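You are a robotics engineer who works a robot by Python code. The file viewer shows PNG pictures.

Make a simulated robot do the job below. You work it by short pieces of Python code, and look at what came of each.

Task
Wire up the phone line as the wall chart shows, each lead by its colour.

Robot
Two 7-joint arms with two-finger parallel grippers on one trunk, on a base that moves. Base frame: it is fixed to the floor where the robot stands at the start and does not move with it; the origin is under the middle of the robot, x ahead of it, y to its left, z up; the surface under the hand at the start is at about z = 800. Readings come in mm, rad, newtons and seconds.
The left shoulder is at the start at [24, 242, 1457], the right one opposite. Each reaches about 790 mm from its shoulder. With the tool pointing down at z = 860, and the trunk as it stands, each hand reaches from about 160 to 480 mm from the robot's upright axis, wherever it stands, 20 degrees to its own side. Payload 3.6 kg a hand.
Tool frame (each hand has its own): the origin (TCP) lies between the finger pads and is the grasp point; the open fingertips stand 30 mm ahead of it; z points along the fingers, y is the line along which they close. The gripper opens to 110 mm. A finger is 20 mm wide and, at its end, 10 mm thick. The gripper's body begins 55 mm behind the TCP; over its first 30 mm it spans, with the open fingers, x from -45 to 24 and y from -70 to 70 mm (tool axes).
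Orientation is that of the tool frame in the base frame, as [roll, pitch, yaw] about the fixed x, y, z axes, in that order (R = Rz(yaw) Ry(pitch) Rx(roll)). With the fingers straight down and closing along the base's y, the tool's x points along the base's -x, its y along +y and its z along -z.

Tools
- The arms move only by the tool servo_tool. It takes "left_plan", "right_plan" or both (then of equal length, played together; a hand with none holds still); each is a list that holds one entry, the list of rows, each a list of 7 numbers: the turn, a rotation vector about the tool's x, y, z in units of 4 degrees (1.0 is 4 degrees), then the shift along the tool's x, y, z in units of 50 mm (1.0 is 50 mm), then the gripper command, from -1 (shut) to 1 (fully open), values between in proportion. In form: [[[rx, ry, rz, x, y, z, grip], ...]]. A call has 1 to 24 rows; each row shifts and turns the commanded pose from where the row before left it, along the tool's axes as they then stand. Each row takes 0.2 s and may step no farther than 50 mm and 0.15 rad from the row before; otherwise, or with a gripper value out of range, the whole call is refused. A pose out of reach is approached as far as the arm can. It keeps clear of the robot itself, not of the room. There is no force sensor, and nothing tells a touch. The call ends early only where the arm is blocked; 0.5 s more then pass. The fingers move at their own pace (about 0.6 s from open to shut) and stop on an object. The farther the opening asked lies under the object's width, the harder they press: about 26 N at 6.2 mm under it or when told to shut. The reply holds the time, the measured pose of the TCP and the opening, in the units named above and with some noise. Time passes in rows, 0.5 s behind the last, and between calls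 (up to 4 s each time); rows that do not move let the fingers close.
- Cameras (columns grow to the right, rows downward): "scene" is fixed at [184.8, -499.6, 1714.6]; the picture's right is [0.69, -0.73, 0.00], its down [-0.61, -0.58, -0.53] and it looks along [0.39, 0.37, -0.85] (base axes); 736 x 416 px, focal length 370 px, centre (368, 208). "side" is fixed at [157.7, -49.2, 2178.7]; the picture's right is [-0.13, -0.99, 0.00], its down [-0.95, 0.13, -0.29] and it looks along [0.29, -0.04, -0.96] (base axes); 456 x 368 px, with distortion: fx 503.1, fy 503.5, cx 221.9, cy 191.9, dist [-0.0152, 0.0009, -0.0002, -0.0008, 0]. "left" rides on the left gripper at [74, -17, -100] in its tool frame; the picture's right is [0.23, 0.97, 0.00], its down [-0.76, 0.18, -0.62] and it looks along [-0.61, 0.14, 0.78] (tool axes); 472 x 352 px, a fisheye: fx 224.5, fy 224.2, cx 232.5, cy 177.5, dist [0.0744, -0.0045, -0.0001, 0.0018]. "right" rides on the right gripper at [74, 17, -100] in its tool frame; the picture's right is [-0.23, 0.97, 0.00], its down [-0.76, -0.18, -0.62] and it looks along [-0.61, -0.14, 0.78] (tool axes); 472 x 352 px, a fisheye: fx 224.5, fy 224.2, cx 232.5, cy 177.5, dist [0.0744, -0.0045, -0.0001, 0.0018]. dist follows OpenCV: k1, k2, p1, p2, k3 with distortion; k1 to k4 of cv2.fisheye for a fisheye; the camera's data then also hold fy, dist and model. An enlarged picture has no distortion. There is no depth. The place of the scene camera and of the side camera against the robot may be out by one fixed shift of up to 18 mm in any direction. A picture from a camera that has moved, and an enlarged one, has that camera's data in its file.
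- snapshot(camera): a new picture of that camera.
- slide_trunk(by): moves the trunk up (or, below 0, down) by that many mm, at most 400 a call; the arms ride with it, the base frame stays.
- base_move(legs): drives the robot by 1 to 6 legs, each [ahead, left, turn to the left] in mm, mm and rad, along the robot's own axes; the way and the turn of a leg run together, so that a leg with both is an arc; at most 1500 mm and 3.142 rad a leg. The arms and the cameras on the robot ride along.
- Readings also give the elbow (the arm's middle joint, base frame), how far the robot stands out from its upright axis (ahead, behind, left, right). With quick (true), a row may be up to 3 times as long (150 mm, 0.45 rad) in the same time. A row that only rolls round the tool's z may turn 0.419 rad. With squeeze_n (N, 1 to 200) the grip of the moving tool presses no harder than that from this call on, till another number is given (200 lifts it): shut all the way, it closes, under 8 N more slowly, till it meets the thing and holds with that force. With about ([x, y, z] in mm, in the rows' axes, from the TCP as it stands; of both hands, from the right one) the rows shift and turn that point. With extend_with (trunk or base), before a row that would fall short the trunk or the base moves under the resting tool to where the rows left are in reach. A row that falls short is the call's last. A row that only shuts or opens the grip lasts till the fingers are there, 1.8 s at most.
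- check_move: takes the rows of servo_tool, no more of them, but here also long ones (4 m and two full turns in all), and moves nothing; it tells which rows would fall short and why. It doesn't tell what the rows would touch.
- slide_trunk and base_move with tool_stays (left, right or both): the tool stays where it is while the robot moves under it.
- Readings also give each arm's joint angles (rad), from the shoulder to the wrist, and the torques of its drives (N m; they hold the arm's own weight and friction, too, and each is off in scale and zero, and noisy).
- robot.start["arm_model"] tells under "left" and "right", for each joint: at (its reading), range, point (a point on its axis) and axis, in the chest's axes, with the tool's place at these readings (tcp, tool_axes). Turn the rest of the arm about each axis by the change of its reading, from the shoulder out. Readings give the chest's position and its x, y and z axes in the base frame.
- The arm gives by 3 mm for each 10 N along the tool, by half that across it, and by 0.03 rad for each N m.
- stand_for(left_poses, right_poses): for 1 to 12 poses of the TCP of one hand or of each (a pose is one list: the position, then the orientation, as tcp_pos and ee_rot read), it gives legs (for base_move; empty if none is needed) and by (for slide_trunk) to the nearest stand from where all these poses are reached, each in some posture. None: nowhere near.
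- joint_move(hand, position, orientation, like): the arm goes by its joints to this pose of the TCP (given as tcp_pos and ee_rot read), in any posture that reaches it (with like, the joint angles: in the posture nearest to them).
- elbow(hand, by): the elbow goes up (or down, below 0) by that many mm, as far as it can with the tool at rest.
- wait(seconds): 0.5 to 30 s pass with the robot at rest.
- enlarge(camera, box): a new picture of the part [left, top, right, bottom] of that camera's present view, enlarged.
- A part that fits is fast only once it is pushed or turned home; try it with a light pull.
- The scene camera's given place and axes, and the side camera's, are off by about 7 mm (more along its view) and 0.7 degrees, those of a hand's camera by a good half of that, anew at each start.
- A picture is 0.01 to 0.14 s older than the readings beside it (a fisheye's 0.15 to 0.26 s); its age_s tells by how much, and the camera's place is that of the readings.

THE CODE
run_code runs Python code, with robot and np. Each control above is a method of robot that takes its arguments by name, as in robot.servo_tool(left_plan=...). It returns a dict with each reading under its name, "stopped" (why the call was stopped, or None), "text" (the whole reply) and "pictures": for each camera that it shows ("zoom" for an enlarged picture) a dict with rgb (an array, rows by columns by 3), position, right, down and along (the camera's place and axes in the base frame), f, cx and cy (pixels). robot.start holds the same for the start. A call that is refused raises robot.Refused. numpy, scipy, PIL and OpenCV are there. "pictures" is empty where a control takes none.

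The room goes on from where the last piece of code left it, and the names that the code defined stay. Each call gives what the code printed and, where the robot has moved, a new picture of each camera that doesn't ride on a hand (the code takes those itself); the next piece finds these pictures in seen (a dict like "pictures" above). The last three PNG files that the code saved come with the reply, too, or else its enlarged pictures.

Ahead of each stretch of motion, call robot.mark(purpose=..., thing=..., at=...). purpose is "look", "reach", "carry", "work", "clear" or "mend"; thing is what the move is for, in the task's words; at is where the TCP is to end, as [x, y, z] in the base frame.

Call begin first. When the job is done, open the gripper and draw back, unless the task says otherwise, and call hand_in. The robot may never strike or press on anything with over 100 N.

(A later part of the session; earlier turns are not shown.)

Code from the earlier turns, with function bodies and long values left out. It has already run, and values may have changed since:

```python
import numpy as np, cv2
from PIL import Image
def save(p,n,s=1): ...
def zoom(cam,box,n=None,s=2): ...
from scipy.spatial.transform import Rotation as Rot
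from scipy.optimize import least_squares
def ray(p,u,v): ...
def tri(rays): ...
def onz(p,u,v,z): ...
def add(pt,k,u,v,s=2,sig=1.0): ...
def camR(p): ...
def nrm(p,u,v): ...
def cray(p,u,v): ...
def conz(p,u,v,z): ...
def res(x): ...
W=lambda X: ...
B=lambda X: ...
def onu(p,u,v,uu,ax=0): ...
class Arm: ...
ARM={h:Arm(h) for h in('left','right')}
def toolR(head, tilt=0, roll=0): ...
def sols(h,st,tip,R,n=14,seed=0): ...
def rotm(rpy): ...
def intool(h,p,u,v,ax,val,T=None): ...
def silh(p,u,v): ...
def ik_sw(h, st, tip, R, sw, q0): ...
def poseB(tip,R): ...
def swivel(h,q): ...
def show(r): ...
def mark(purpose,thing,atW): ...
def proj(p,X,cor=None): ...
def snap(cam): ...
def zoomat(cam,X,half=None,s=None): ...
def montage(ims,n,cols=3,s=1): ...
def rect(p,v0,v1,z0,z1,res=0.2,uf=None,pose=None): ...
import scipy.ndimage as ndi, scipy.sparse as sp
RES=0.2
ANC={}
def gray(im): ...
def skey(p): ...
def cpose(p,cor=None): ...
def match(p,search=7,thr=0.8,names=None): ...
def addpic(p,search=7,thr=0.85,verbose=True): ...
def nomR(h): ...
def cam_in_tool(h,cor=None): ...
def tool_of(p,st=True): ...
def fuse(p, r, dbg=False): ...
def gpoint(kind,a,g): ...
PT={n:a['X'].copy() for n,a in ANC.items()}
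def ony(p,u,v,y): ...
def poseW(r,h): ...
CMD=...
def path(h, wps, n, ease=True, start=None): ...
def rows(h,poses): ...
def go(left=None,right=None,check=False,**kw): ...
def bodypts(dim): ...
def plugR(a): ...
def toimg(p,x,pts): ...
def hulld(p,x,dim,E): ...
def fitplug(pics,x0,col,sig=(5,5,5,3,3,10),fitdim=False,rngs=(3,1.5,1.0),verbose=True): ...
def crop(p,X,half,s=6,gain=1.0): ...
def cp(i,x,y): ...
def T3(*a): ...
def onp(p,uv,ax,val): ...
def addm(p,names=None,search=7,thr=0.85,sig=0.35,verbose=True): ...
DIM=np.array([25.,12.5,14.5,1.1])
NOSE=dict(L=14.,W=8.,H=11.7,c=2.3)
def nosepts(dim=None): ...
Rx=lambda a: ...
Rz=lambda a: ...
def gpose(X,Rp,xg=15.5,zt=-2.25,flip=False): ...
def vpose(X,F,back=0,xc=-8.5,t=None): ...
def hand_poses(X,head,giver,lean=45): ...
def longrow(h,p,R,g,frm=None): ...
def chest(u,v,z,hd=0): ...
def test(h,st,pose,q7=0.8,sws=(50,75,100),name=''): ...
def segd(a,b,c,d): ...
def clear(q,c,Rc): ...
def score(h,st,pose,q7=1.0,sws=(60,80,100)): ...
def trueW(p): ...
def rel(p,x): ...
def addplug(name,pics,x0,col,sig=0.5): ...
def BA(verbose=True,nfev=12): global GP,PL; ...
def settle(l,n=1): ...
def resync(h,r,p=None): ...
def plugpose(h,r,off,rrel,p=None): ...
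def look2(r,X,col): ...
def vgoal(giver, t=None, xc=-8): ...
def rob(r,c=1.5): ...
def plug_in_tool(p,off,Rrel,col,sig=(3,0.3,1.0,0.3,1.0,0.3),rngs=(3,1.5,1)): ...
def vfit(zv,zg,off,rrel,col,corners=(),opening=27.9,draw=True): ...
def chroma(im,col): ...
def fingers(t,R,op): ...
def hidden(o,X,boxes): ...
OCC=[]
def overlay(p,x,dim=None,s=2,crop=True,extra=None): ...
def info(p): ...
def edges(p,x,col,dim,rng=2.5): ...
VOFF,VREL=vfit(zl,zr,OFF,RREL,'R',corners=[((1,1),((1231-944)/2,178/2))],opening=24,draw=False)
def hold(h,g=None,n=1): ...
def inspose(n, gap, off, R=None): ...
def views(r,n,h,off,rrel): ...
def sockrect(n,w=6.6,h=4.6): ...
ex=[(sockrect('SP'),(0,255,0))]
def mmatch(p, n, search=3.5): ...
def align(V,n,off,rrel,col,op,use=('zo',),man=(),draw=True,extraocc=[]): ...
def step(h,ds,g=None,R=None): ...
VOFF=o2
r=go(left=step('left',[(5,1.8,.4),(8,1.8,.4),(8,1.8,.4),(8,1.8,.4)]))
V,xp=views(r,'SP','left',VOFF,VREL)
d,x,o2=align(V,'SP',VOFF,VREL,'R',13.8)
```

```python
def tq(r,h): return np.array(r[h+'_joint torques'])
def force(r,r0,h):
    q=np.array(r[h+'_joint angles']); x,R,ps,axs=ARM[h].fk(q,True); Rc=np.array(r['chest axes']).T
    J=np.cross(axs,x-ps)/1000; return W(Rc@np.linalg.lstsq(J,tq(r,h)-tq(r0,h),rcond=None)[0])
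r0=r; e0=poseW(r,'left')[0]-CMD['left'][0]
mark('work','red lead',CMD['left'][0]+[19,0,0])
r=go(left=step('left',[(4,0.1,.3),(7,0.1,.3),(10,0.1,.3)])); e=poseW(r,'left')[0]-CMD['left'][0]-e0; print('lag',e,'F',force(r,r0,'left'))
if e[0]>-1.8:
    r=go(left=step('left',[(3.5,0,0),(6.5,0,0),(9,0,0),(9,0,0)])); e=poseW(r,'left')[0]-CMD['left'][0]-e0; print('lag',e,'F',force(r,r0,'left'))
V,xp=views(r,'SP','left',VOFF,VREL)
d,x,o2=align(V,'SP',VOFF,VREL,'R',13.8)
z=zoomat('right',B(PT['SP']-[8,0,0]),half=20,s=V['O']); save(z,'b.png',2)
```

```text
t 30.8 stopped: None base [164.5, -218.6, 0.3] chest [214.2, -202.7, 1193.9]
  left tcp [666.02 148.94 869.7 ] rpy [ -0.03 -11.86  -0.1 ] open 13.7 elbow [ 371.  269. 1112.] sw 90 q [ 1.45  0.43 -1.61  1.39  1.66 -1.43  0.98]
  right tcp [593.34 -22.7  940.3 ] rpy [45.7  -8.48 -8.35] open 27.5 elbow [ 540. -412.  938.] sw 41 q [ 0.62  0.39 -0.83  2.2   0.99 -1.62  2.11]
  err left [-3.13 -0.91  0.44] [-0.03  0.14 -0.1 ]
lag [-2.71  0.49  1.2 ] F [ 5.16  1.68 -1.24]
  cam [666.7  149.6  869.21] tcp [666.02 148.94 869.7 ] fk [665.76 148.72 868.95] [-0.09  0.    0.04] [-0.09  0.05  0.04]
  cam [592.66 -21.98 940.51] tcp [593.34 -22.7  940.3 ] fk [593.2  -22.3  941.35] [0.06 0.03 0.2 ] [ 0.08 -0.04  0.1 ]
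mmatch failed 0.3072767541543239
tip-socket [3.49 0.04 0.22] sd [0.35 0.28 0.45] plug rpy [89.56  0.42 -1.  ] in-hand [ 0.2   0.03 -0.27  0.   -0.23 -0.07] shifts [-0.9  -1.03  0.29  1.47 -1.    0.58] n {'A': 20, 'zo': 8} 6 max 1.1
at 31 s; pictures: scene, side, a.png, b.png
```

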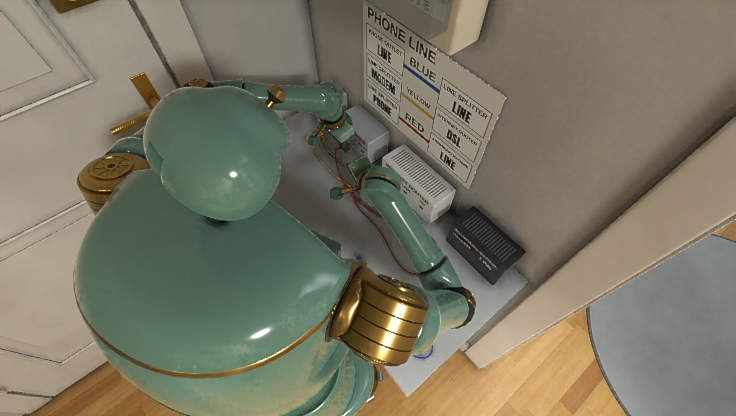

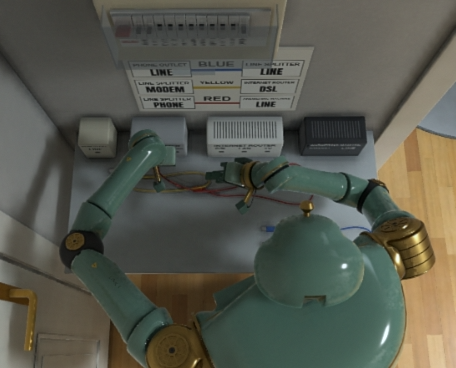

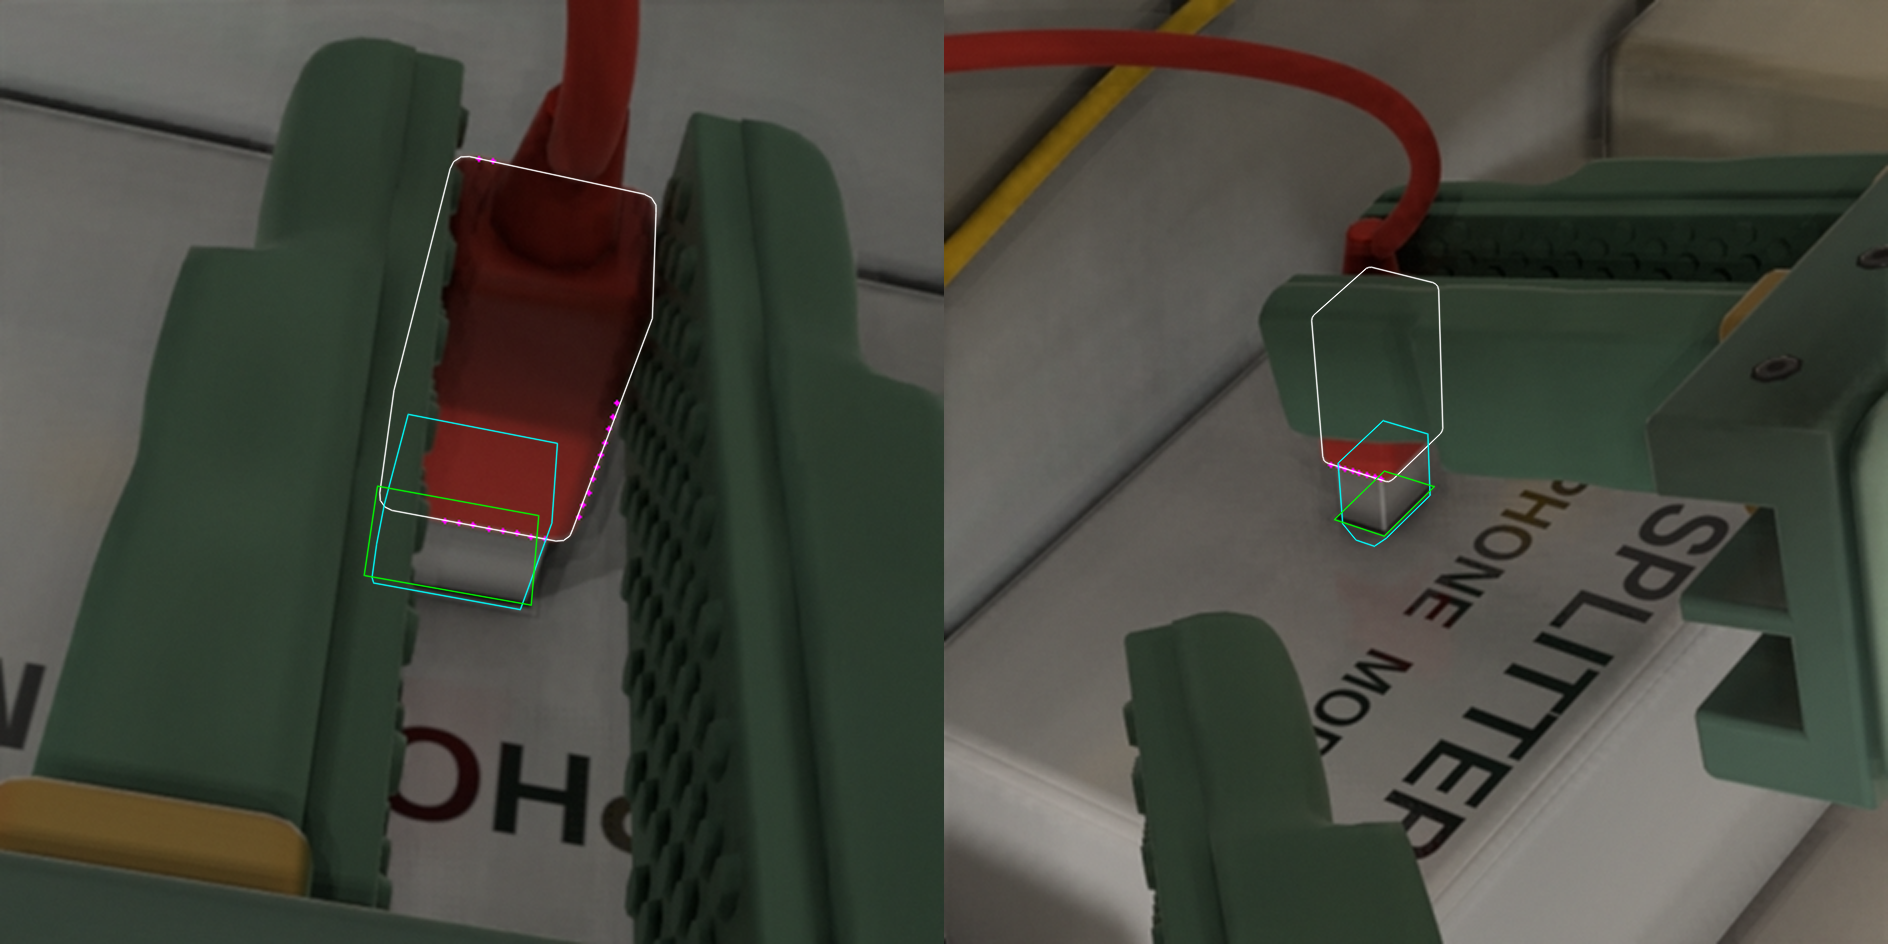

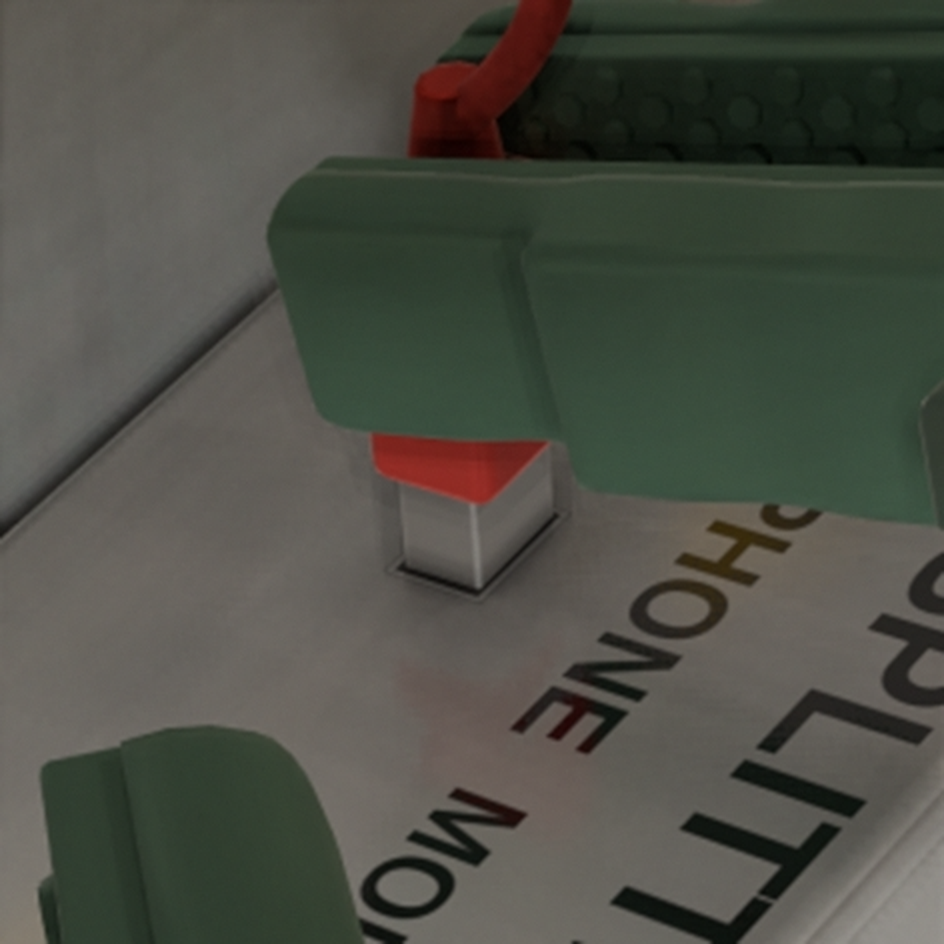

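```python
mark('work','red lead',CMD['left'][0]+[13,0,0])
r=go(left=step('left',[(4,0,0),(8,0,0),(11,0,0),(13,0,0),(13,0,0)])); e=poseW(r,'left')[0]-CMD['left'][0]-e0; print('lag',e,'F',force(r,r0,'left'))
V,xp=views(r,'SP','left',VOFF,VREL)
d,x,o2=align(V,'SP',VOFF,VREL,'R',13.8)
z=zoomat('right',B(PT['SP']-[8,0,0]),half=20,s=V['O']); save(z,'b.png',2)
```

```text
t 31.8 stopped: None base [164.5, -218.6, 0.3] chest [212.8, -203.6, 1194.0]
  left tcp [674.29 148.24 868.1 ] rpy [  0.03 -11.23  -0.04] open 13.7 elbow [ 381.  261. 1116.] sw 90 q [ 1.45  0.4  -1.6   1.32  1.68 -1.44  0.95]
  right tcp [592.49 -23.12 941.3 ] rpy [45.7  -8.59 -8.29] open 27.5 elbow [ 540. -412.  938.] sw 41 q [ 0.62  0.39 -0.83  2.2   0.99 -1.62  2.11]
  err left [-7.86 -1.6  -1.16] [ 0.03  0.77 -0.03]
lag [-7.44 -0.21 -0.4 ] F [15.74  0.37 -0.35]
  cam [675.4  149.19 869.57] tcp [674.29 148.24 868.1 ] fk [674.62 147.65 868.97] [0.05 0.05 0.05] [-0.01  0.05  0.02]
  cam [592.7  -22.41 940.81] tcp [592.49 -23.12 941.3 ] fk [592.26 -23.36 941.86] [-0.02 -0.04  0.14] [ 0.02 -0.07 -0.01]
mmatch failed -1.0
tip-socket [13.35 -0.1  -0.17] sd [0.4  0.23 0.43] plug rpy [89.51  0.98 -0.98] in-hand [ 0.27  0.13 -0.46 -0.   -0.24 -0.02] shifts [ 0.6  -0.85 -0.24  1.07 -0.72  0.45] n {'A': 18, 'zo': 9} 7 max 0.8
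at 32 s; pictures: scene, side, a.png, b.png
```

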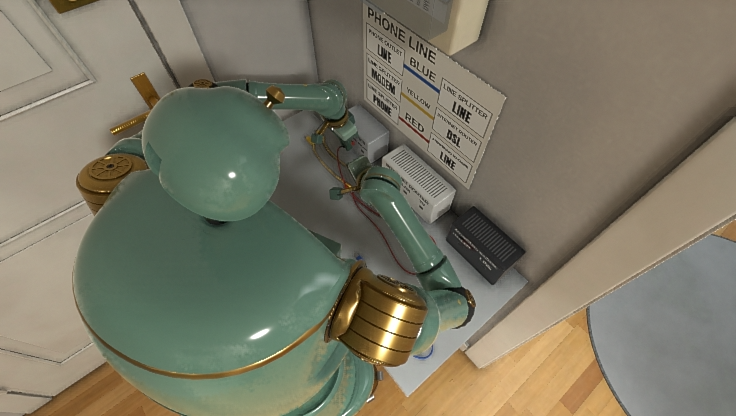

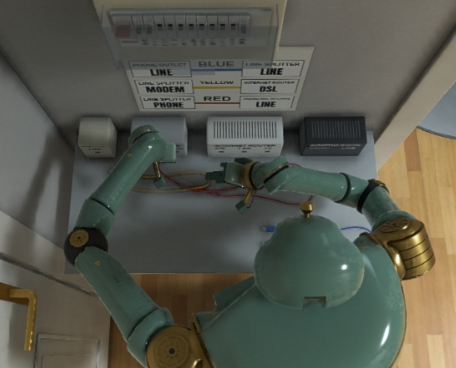

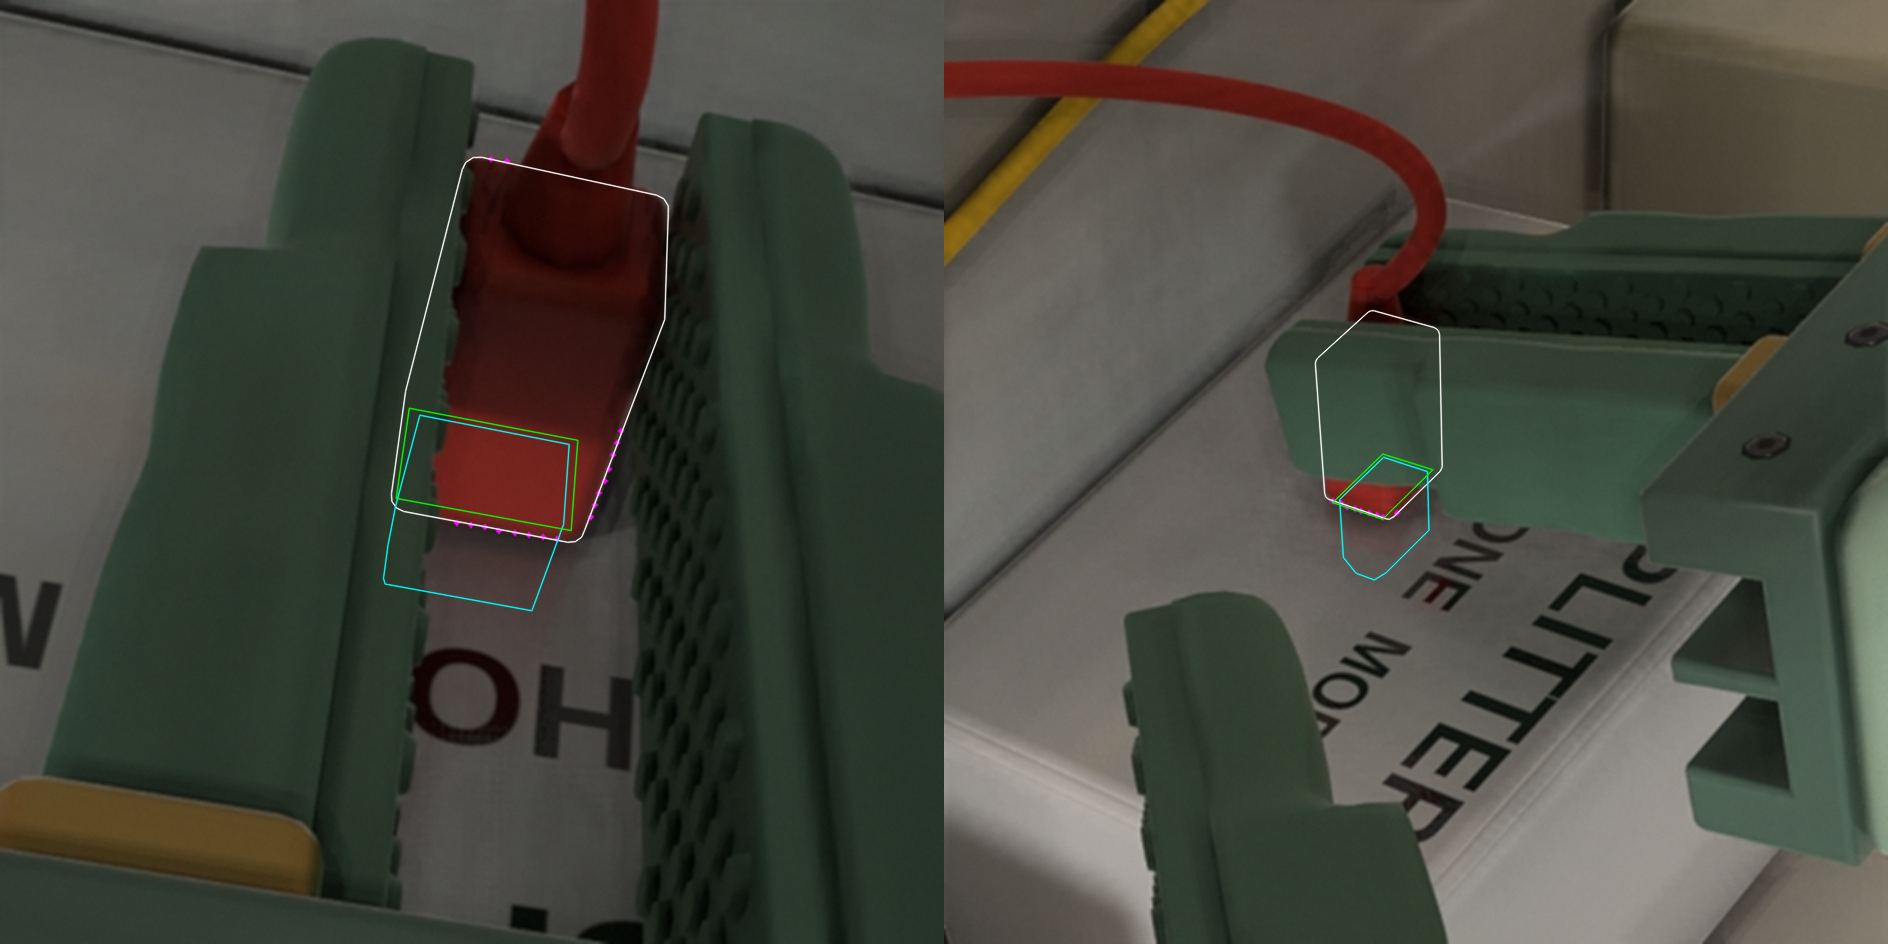

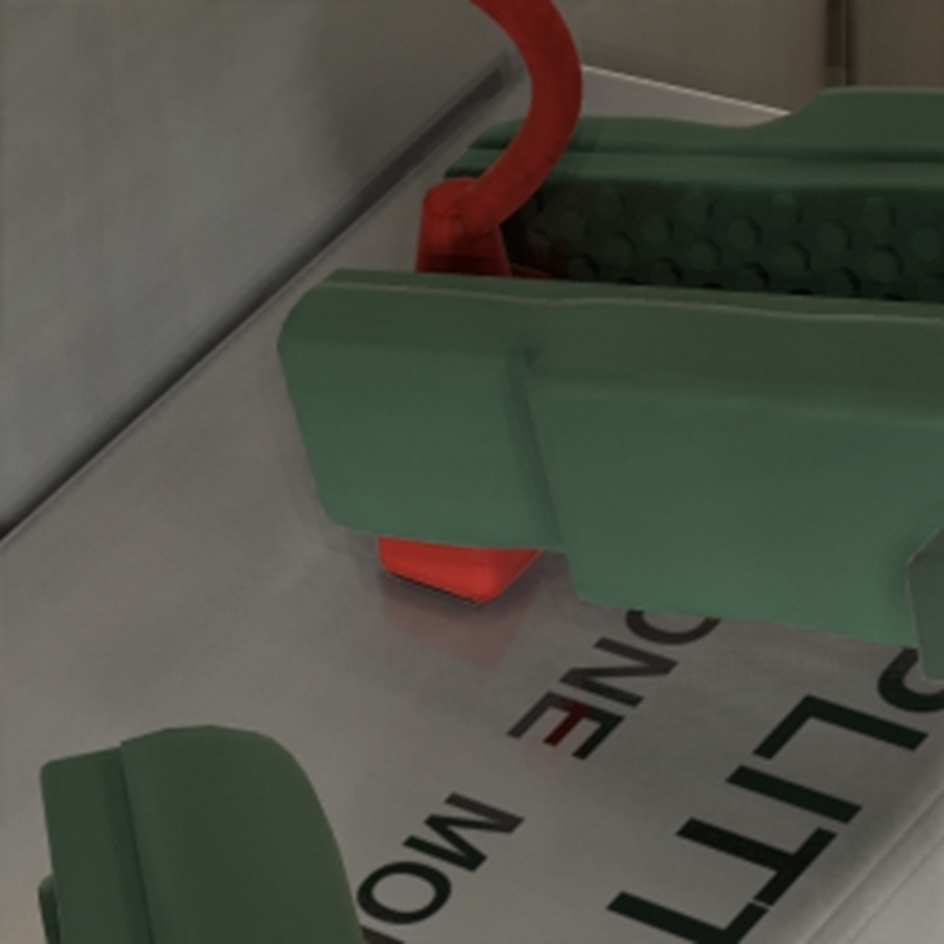

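```python
pin=poseW(r,'left')[0]
mark('work','red lead',CMD['left'][0]+[-11.5,0,0])
r=go(left=step('left',[(-5,0,0),(-9,0,0),(-11.5,0,0),(-11.5,0,0)])); e=poseW(r,'left')[0]-CMD['left'][0]-e0; print('lag',e,'F',force(r,r0,'left'),'moved',poseW(r,'left')[0]-pin)
V,xp=views(r,'SP','left',VOFF,VREL)
d,x,o2=align(V,'SP',VOFF,VREL,'R',13.8,draw=False)
z2=zoomat('right',B(PT['SP']-[8,0,0]),half=20,s=V['O']); montage([z,z2],'b.png',2,1.8)
```

```text
t 32.8 stopped: None base [164.8, -218.6, 0.298] chest [215.3, -203.1, 1194.3]
  left tcp [672.24 148.47 868.7 ] rpy [ -0.03 -12.26   0.02] open 13.7 elbow [ 374.  267. 1115.] sw 90 q [ 1.45  0.43 -1.6   1.37  1.65 -1.43  0.98]
  right tcp [595.39 -23.63 940.3 ] rpy [45.7  -8.37 -8.35] open 27.5 elbow [ 537. -412.  934.] sw 41 q [ 0.62  0.39 -0.83  2.2   0.99 -1.62  2.11]
  err left [ 1.59 -1.38 -0.56] [-0.03 -0.26  0.01]
lag [2.01 0.02 0.2 ] F [-9.32  0.11  1.84] moved [-2.05  0.23  0.6 ]
  cam [673.02 148.3  868.62] tcp [672.24 148.47 868.7 ] fk [671.81 148.05 870.14] [-0.09  0.16  0.01] [ 0.02 -0.01 -0.02]
  cam [594.91 -24.   940.84] tcp [595.39 -23.63 940.3 ] fk [594.07 -22.91 941.14] [0.16 0.07 0.1 ] [ 0.14 -0.02 -0.04]
mmatch failed 0.3690773737238852
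tip-socket [12.56 -0.12 -0.18] sd [0.41 0.28 0.42] plug rpy [89.62 -0.09 -0.9 ] in-hand [ 0.11  0.18 -0.2  -0.01 -0.19 -0.02] shifts [ 1.51 -0.13  0.15  0.39 -0.16  0.31] n {'A': 18, 'zo': 10} 5 max 1.2
at 33 s; pictures: scene, side, b.png
```

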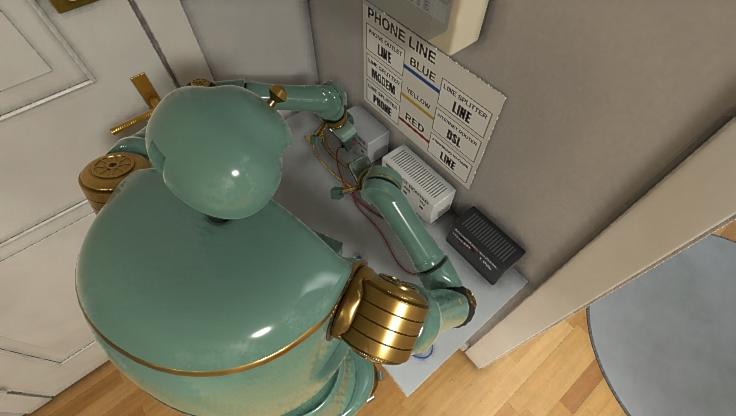

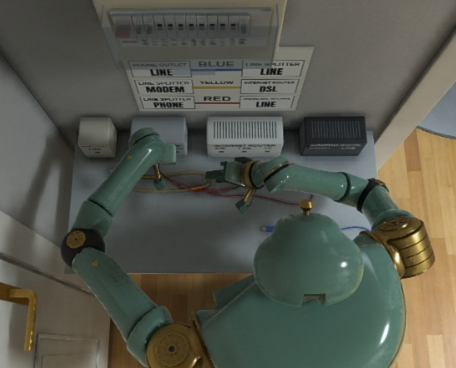

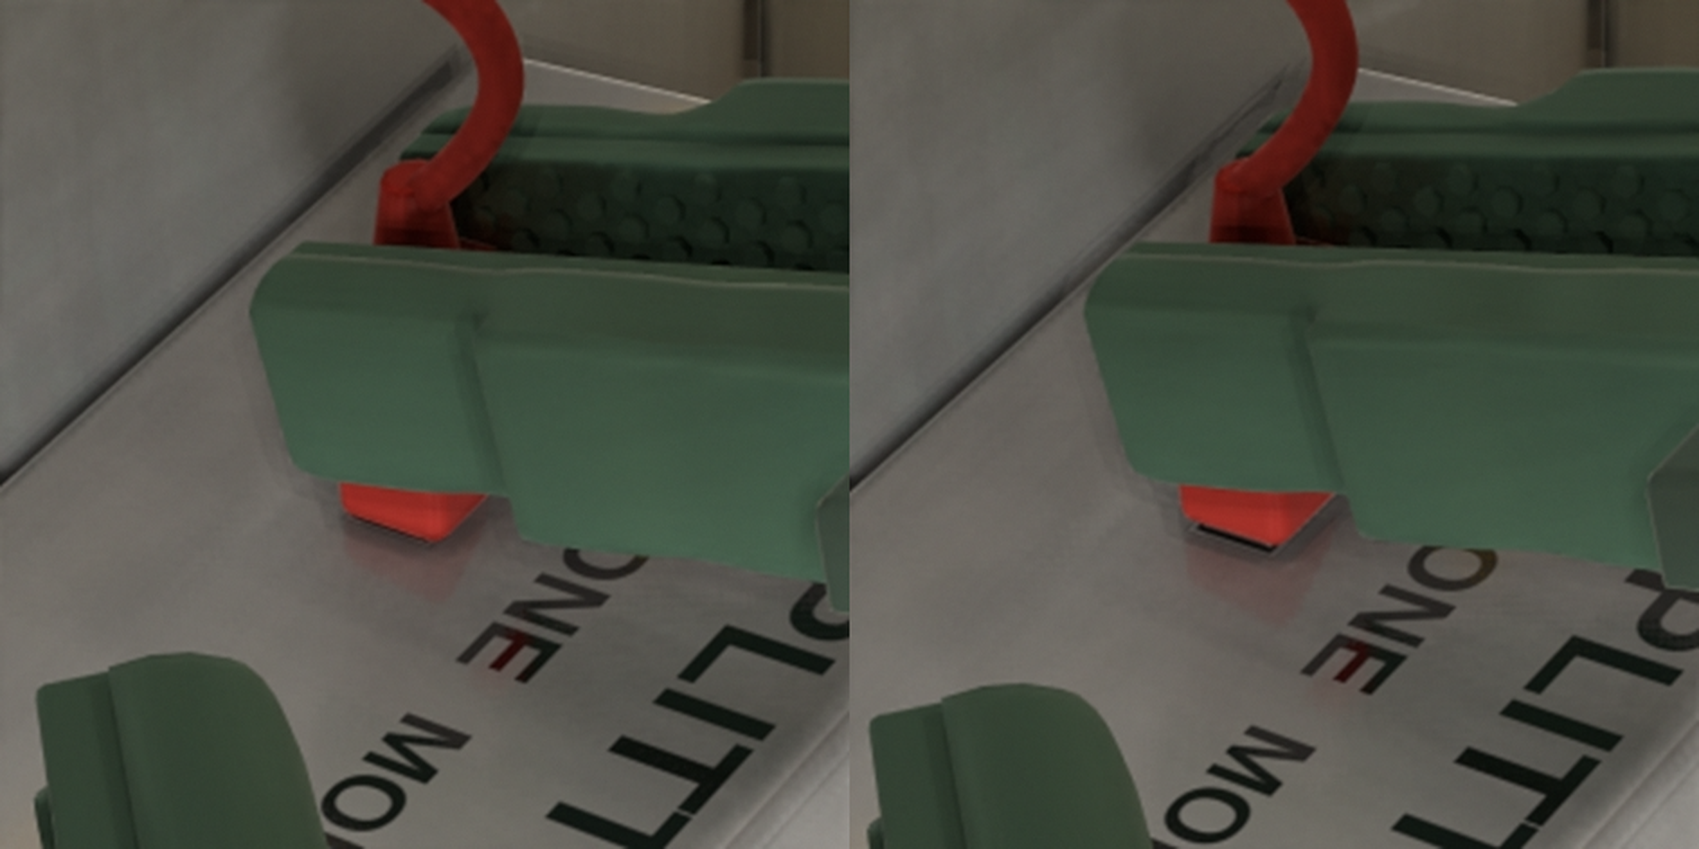

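```python
mark('work','red lead',CMD['left'][0]+[-2.5,0,0])
r=go(left=step('left',[(-2.5,0,0),(-2.5,0,0)])); e=poseW(r,'left')[0]-CMD['left'][0]-e0; print('lag',e,'F',force(r,r0,'left'),'moved',poseW(r,'left')[0]-pin)
V,xp=views(r,'SP','left',VOFF,VREL)
d,x,o2=align(V,'SP',VOFF,VREL,'R',13.8,draw=False)
z3=zoomat('right',B(PT['SP']-[8,0,0]),half=20,s=V['O']); montage([z2,z3],'b.png',2,1.8)
```

```text
t 33.5 stopped: None base [164.5, -218.6, 0.3] chest [214.4, -202.3, 1194.3]
  left tcp [667.44 148.12 869.5 ] rpy [ -0.03 -11.92   0.08] open 13.7 elbow [ 372.  271. 1113.] sw 90 q [ 1.45  0.43 -1.6   1.38  1.66 -1.44  0.98]
  right tcp [594.73 -22.51 941.4 ] rpy [45.7  -8.48 -8.29] open 27.5 elbow [ 539. -412.  935.] sw 41 q [ 0.62  0.39 -0.83  2.2   0.99 -1.62  2.11]
  err left [-0.7  -1.72  0.24] [-0.03  0.08  0.07]
lag [-0.29 -0.33  1.  ] F [-7.05  1.07  5.1 ] moved [-6.85 -0.12  1.4 ]
  cam [669.55 147.6  869.16] tcp [667.44 148.12 869.5 ] fk [667.25 149.69 869.85] [ 0.   -0.01  0.16] [ 0.07 -0.08  0.15]
  cam [594.94 -23.22 940.19] tcp [594.73 -22.51 941.4 ] fk [593.13 -21.91 941.38] [ 0.02 -0.05  0.07] [ 0.04 -0.07 -0.08]
mmatch failed 0.6061600707820217
tip-socket [ 8.28 -0.29 -0.  ] sd [0.4  0.28 0.42] plug rpy [89.47  0.38 -0.97] in-hand [ 0.11  0.08 -0.16  0.01 -0.21 -0.05] shifts [ 0.9   0.59  0.17  0.42 -0.09  0.41] n {'A': 19, 'zo': 9} 5 max 0.7
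at 33 s; pictures: scene, side, b.png
```

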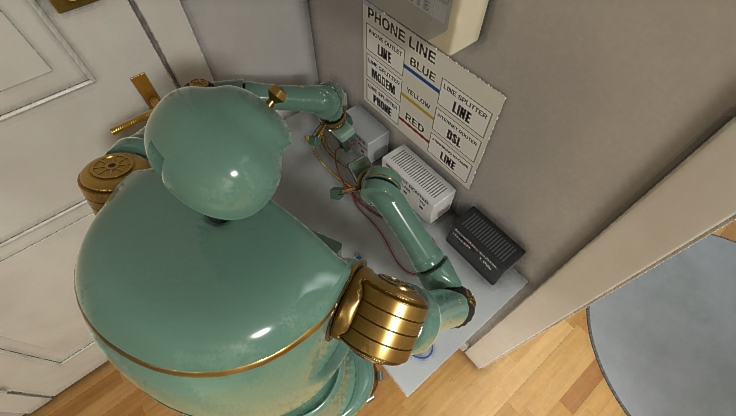

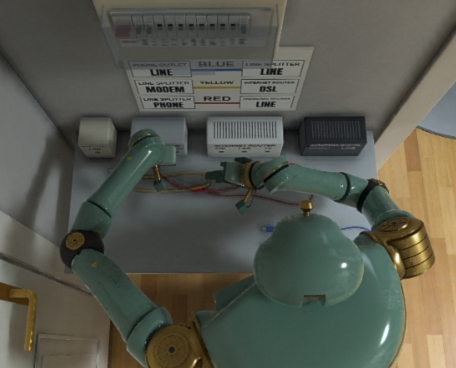

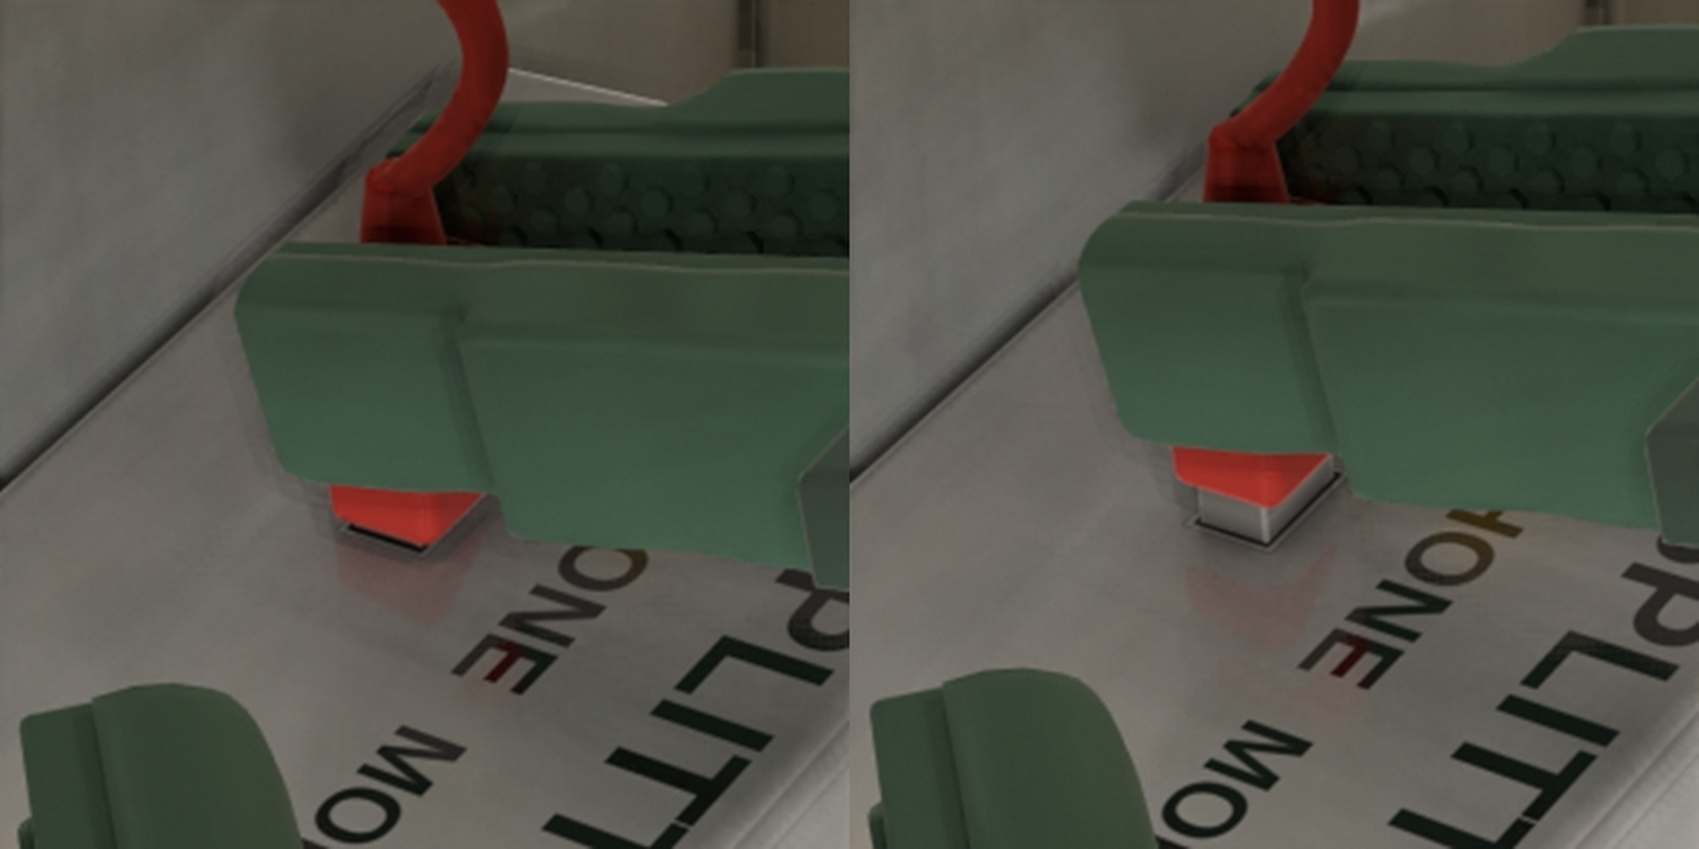

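```python
mark('mend','red lead',CMD['left'][0]+[-12,0,0])
r=go(left=step('left',[(-6,0,0),(-12,0,0),(-12,0,0)]))
V,xp=views(r,'SP','left',VOFF,VREL)
d,x,o2=align(V,'SP',VOFF,VREL,'R',13.8,draw=False)
print('F',force(r,r0,'left'))
assert d[0]<0 and abs(d[1])<1.5 and abs(d[2])<1.5
mark('work','red lead',CMD['left'][0]+[31,0,0])
dv,dz=-0.7*d[1],-0.7*d[2]
r=go(left=step('left',[(s,dv,dz) for s in(3,8,13,18,23,27,31,31,31)])); e=poseW(r,'left')[0]-CMD['left'][0]-e0; print('lag',e,'F',force(r,r0,'left'))
V,xp=views(r,'SP','left',VOFF,VREL)
d,x,o2=align(V,'SP',VOFF,VREL,'R',13.8,draw=False)
z4=zoomat('right',B(PT['SP']-[8,0,0]),half=20,s=V['O']); montage([z,z4],'b.png',2,1.8)
```

```text
t 34.3 stopped: None base [164.6, -218.6, 0.3] chest [214.2, -202.3, 1194.4]
  left tcp [655.61 149.04 871.3 ] rpy [  0.09 -11.92   0.08] open 13.7 elbow [ 365.  278. 1114.] sw 90 q [ 1.45  0.47 -1.61  1.45  1.65 -1.44  1.02]
  right tcp [594.65 -22.62 941.4 ] rpy [45.7  -8.48 -8.35] open 27.5 elbow [ 539. -412.  935.] sw 41 q [ 0.62  0.39 -0.83  2.2   0.99 -1.62  2.11]
  err left [-0.53 -0.81  2.04] [0.09 0.08 0.09]
  cam [656.23 149.24 871.21] tcp [655.61 149.04 871.3 ] fk [654.35 149.74 870.57] [0.02 0.06 0.14] [0.05 0.04 0.09]
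  cam [594.86 -23.35 940.19] tcp [594.65 -22.62 941.4 ] fk [593.04 -22.   941.58] [ 0.03 -0.05  0.02] [ 0.04 -0.09 -0.08]
mmatch failed 0.6932591214089087
tip-socket [-5.66  1.45  1.8 ] sd [0.34 0.31 0.39] plug rpy [89.6   0.25 -0.93] in-hand [ 0.08  0.02 -0.13 -0.01 -0.28 -0.05] shifts [ 0.21  0.67 -0.12  0.03  0.61  0.84] n {'A': 20, 'zo': 11} 5 max 0.6
F [-1.68  0.44  0.8 ]
Traceback (most recent call last):
  File "code55", line 6, in <module>
    assert d[0]<0 and abs(d[1])<1.5 and abs(d[2])<1.5
           ^^^^^^^^^^^^^^^^^^^^^^^^^^^^^^^^^^^^^^^^^^
AssertionError
at 34 s; pictures: scene, side, 196_zoom.png, 198_zoom.png, 200_zoom.png
```

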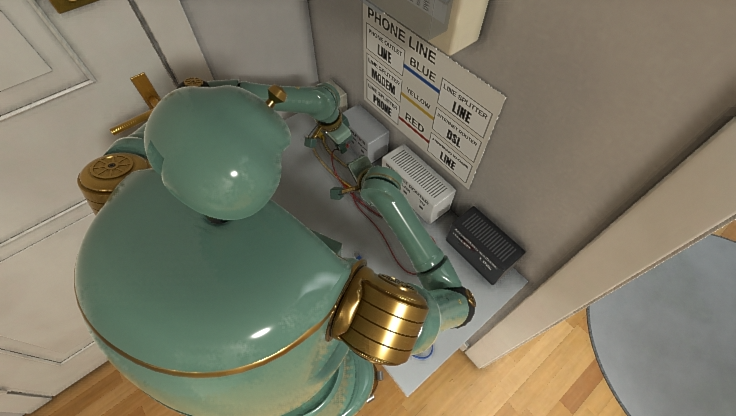

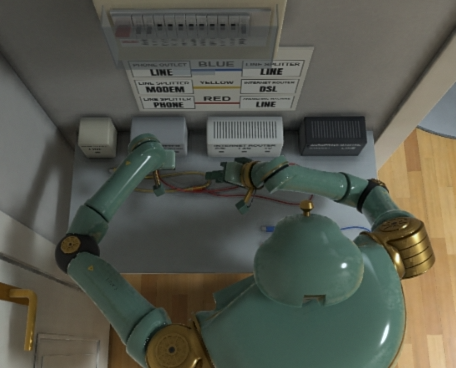

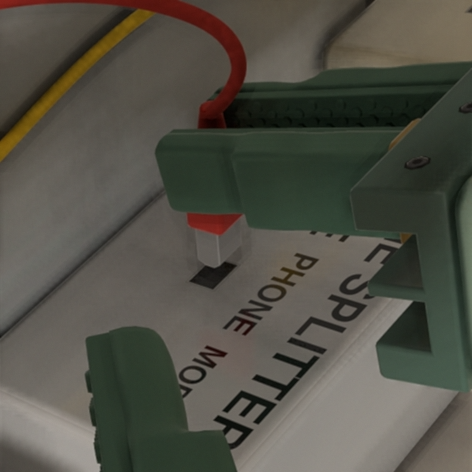

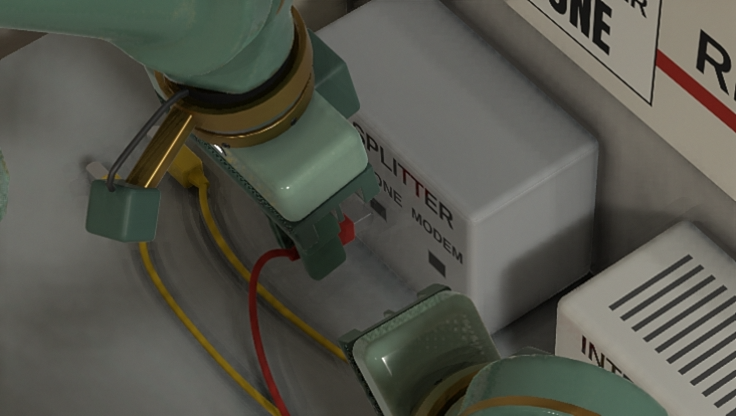

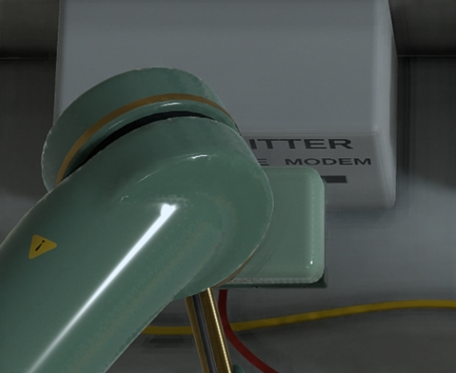

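```python
mark('mend','red lead',CMD['left'][0]+[4.5,-.7,-.9])
r=go(left=step('left',[(4.5,-.7,-.9)]*3))
V,xp=views(r,'SP','left',VOFF,VREL)
d,x,o2=align(V,'SP',VOFF,VREL,'R',13.8)
print('F',force(r,r0,'left'))
```

```text
t 34.9 stopped: None base [164.6, -218.6, 0.3] chest [214.0, -202.2, 1194.4]
  left tcp [660.37 148.17 869.6 ] rpy [ -0.03 -11.97  -0.04] open 13.7 elbow [ 367.  274. 1113.] sw 90 q [ 1.45  0.46 -1.61  1.43  1.65 -1.44  1.01]
  right tcp [594.55 -22.64 941.5 ] rpy [45.7  -8.48 -8.35] open 27.5 elbow [ 539. -412.  935.] sw 41 q [ 0.62  0.39 -0.83  2.2   0.99 -1.62  2.11]
  err left [-0.27 -0.97  1.24] [-0.03  0.03 -0.05]
  cam [660.45 148.3  869.26] tcp [660.37 148.17 869.6 ] fk [658.88 148.77 869.44] [ 0.05 -0.01 -0.07] [ 0.06 -0.   -0.02]
  cam [594.78 -23.27 940.33] tcp [594.55 -22.64 941.5 ] fk [592.86 -21.99 941.62] [ 0.03 -0.03  0.03] [ 0.04 -0.07 -0.08]
mmatch failed 0.5209225541806504
tip-socket [-0.98 -0.64 -0.21] sd [0.33 0.27 0.37] plug rpy [89.44  0.27 -0.86] in-hand [ 0.03  0.06 -0.06 -0.01 -0.26 -0.05] shifts [ 0.62 -0.49 -0.12  0.27 -0.06  0.53] n {'A': 19, 'zo': 12} 6 max 0.5
F [-3.51  0.03  0.43]
at 35 s; pictures: scene, side, a.png
```

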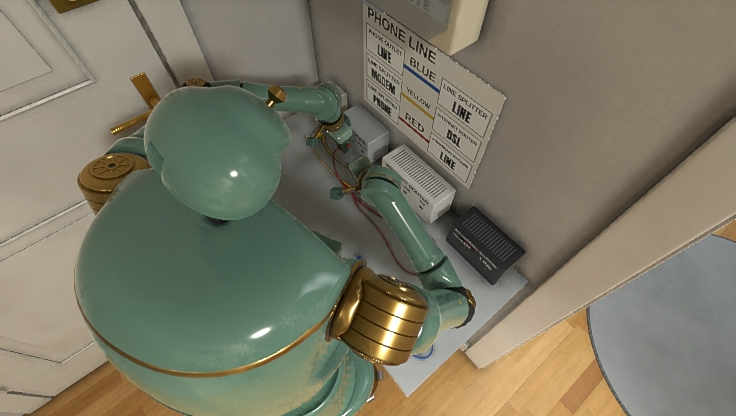

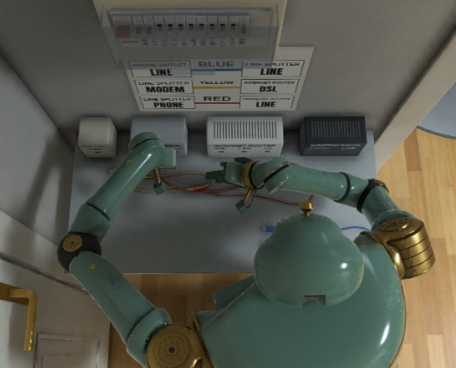

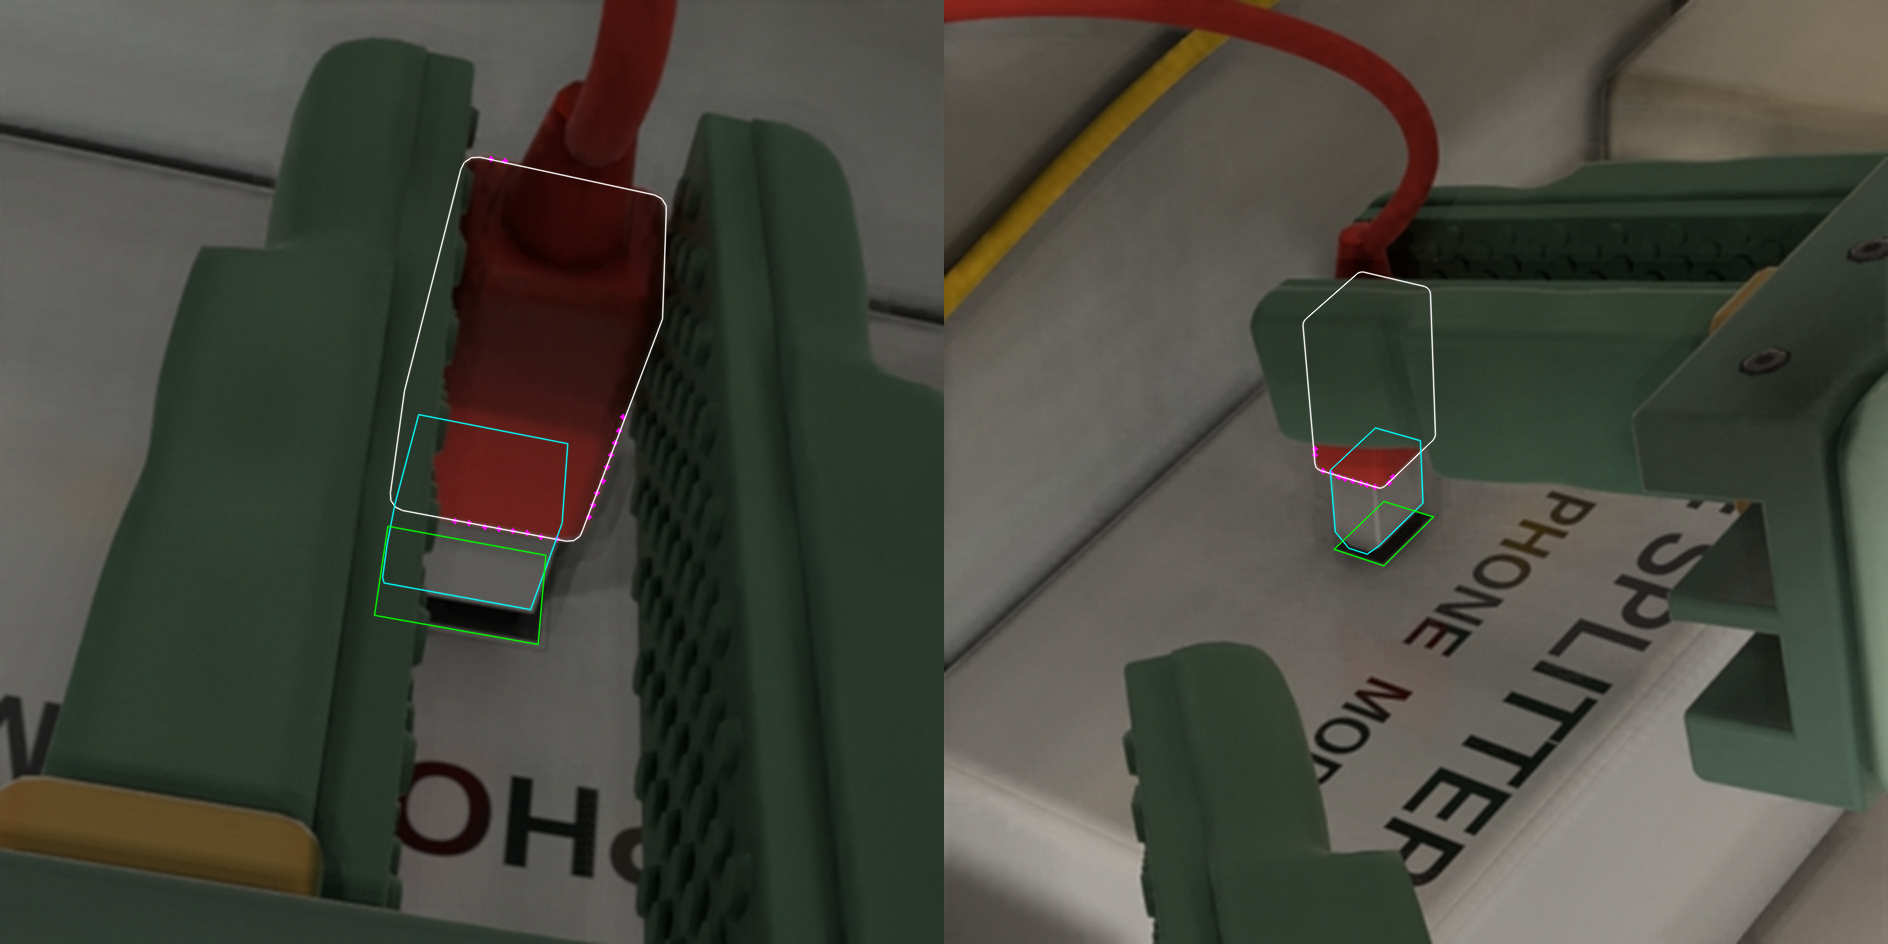

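```python
r0=r; c0=CMD['left'][0].copy(); d0=d.copy()
mark('work','red lead',CMD['left'][0]+[26.5,0,0])
r=go(left=step('left',[(0.3,.55,.2)]+[(s,.55,.2) for s in(4,9,14,19,23,26.5,26.5,26.5)])); print('F',force(r,r0,'left'))
V,xp=views(r,'SP','left',VOFF,VREL)
d,x,o2=align(V,'SP',VOFF,VREL,'R',13.8,draw=False)
z4=zoomat('right',B(PT['SP']-[8,0,0]),half=20,s=V['O']); montage([z,z4],'b.png',2,1.8)
```

```text
t 36.8 stopped: None base [164.3, -218.6, 0.3] chest [211.3, -203.1, 1195.6]
  left tcp [676.48 147.73 869.  ] rpy [ -0.03 -10.37  -0.27] open 13.8 elbow [ 380.  258. 1115.] sw 89 q [ 1.45  0.38 -1.59  1.28  1.7  -1.46  0.93]
  right tcp [591.44 -22.05 943.7 ] rpy [45.76 -8.65 -8.4 ] open 27.5 elbow [ 539. -412.  935.] sw 41 q [ 0.62  0.39 -0.83  2.2   0.99 -1.62  2.11]
  err left [-10.67  -1.96   0.44] [-0.03  1.63 -0.27]
F [35.77  3.18 -3.42]
  cam [676.85 148.96 869.83] tcp [676.48 147.73 869.  ] fk [676.42 147.88 871.28] [0.09 0.02 0.01] [ 0.11 -0.09 -0.08]
  cam [589.64 -22.83 943.51] tcp [591.44 -22.05 943.7 ] fk [591.57 -22.98 943.51] [ 0.    0.   -0.01] [-0.07 -0.01 -0.11]
mmatch failed -1.0
tip-socket [13.29 -0.29 -0.32] sd [0.42 0.23 0.48] plug rpy [89.39  1.76 -1.19] in-hand [ 0.65  0.1  -0.9  -0.01 -0.34 -0.03] shifts [-0.08 -0.61 -0.43  0.75 -1.08 -0.64] n {'A': 18, 'zo': 8} 7 max 0.9
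at 37 s; pictures: scene, side, b.png
```

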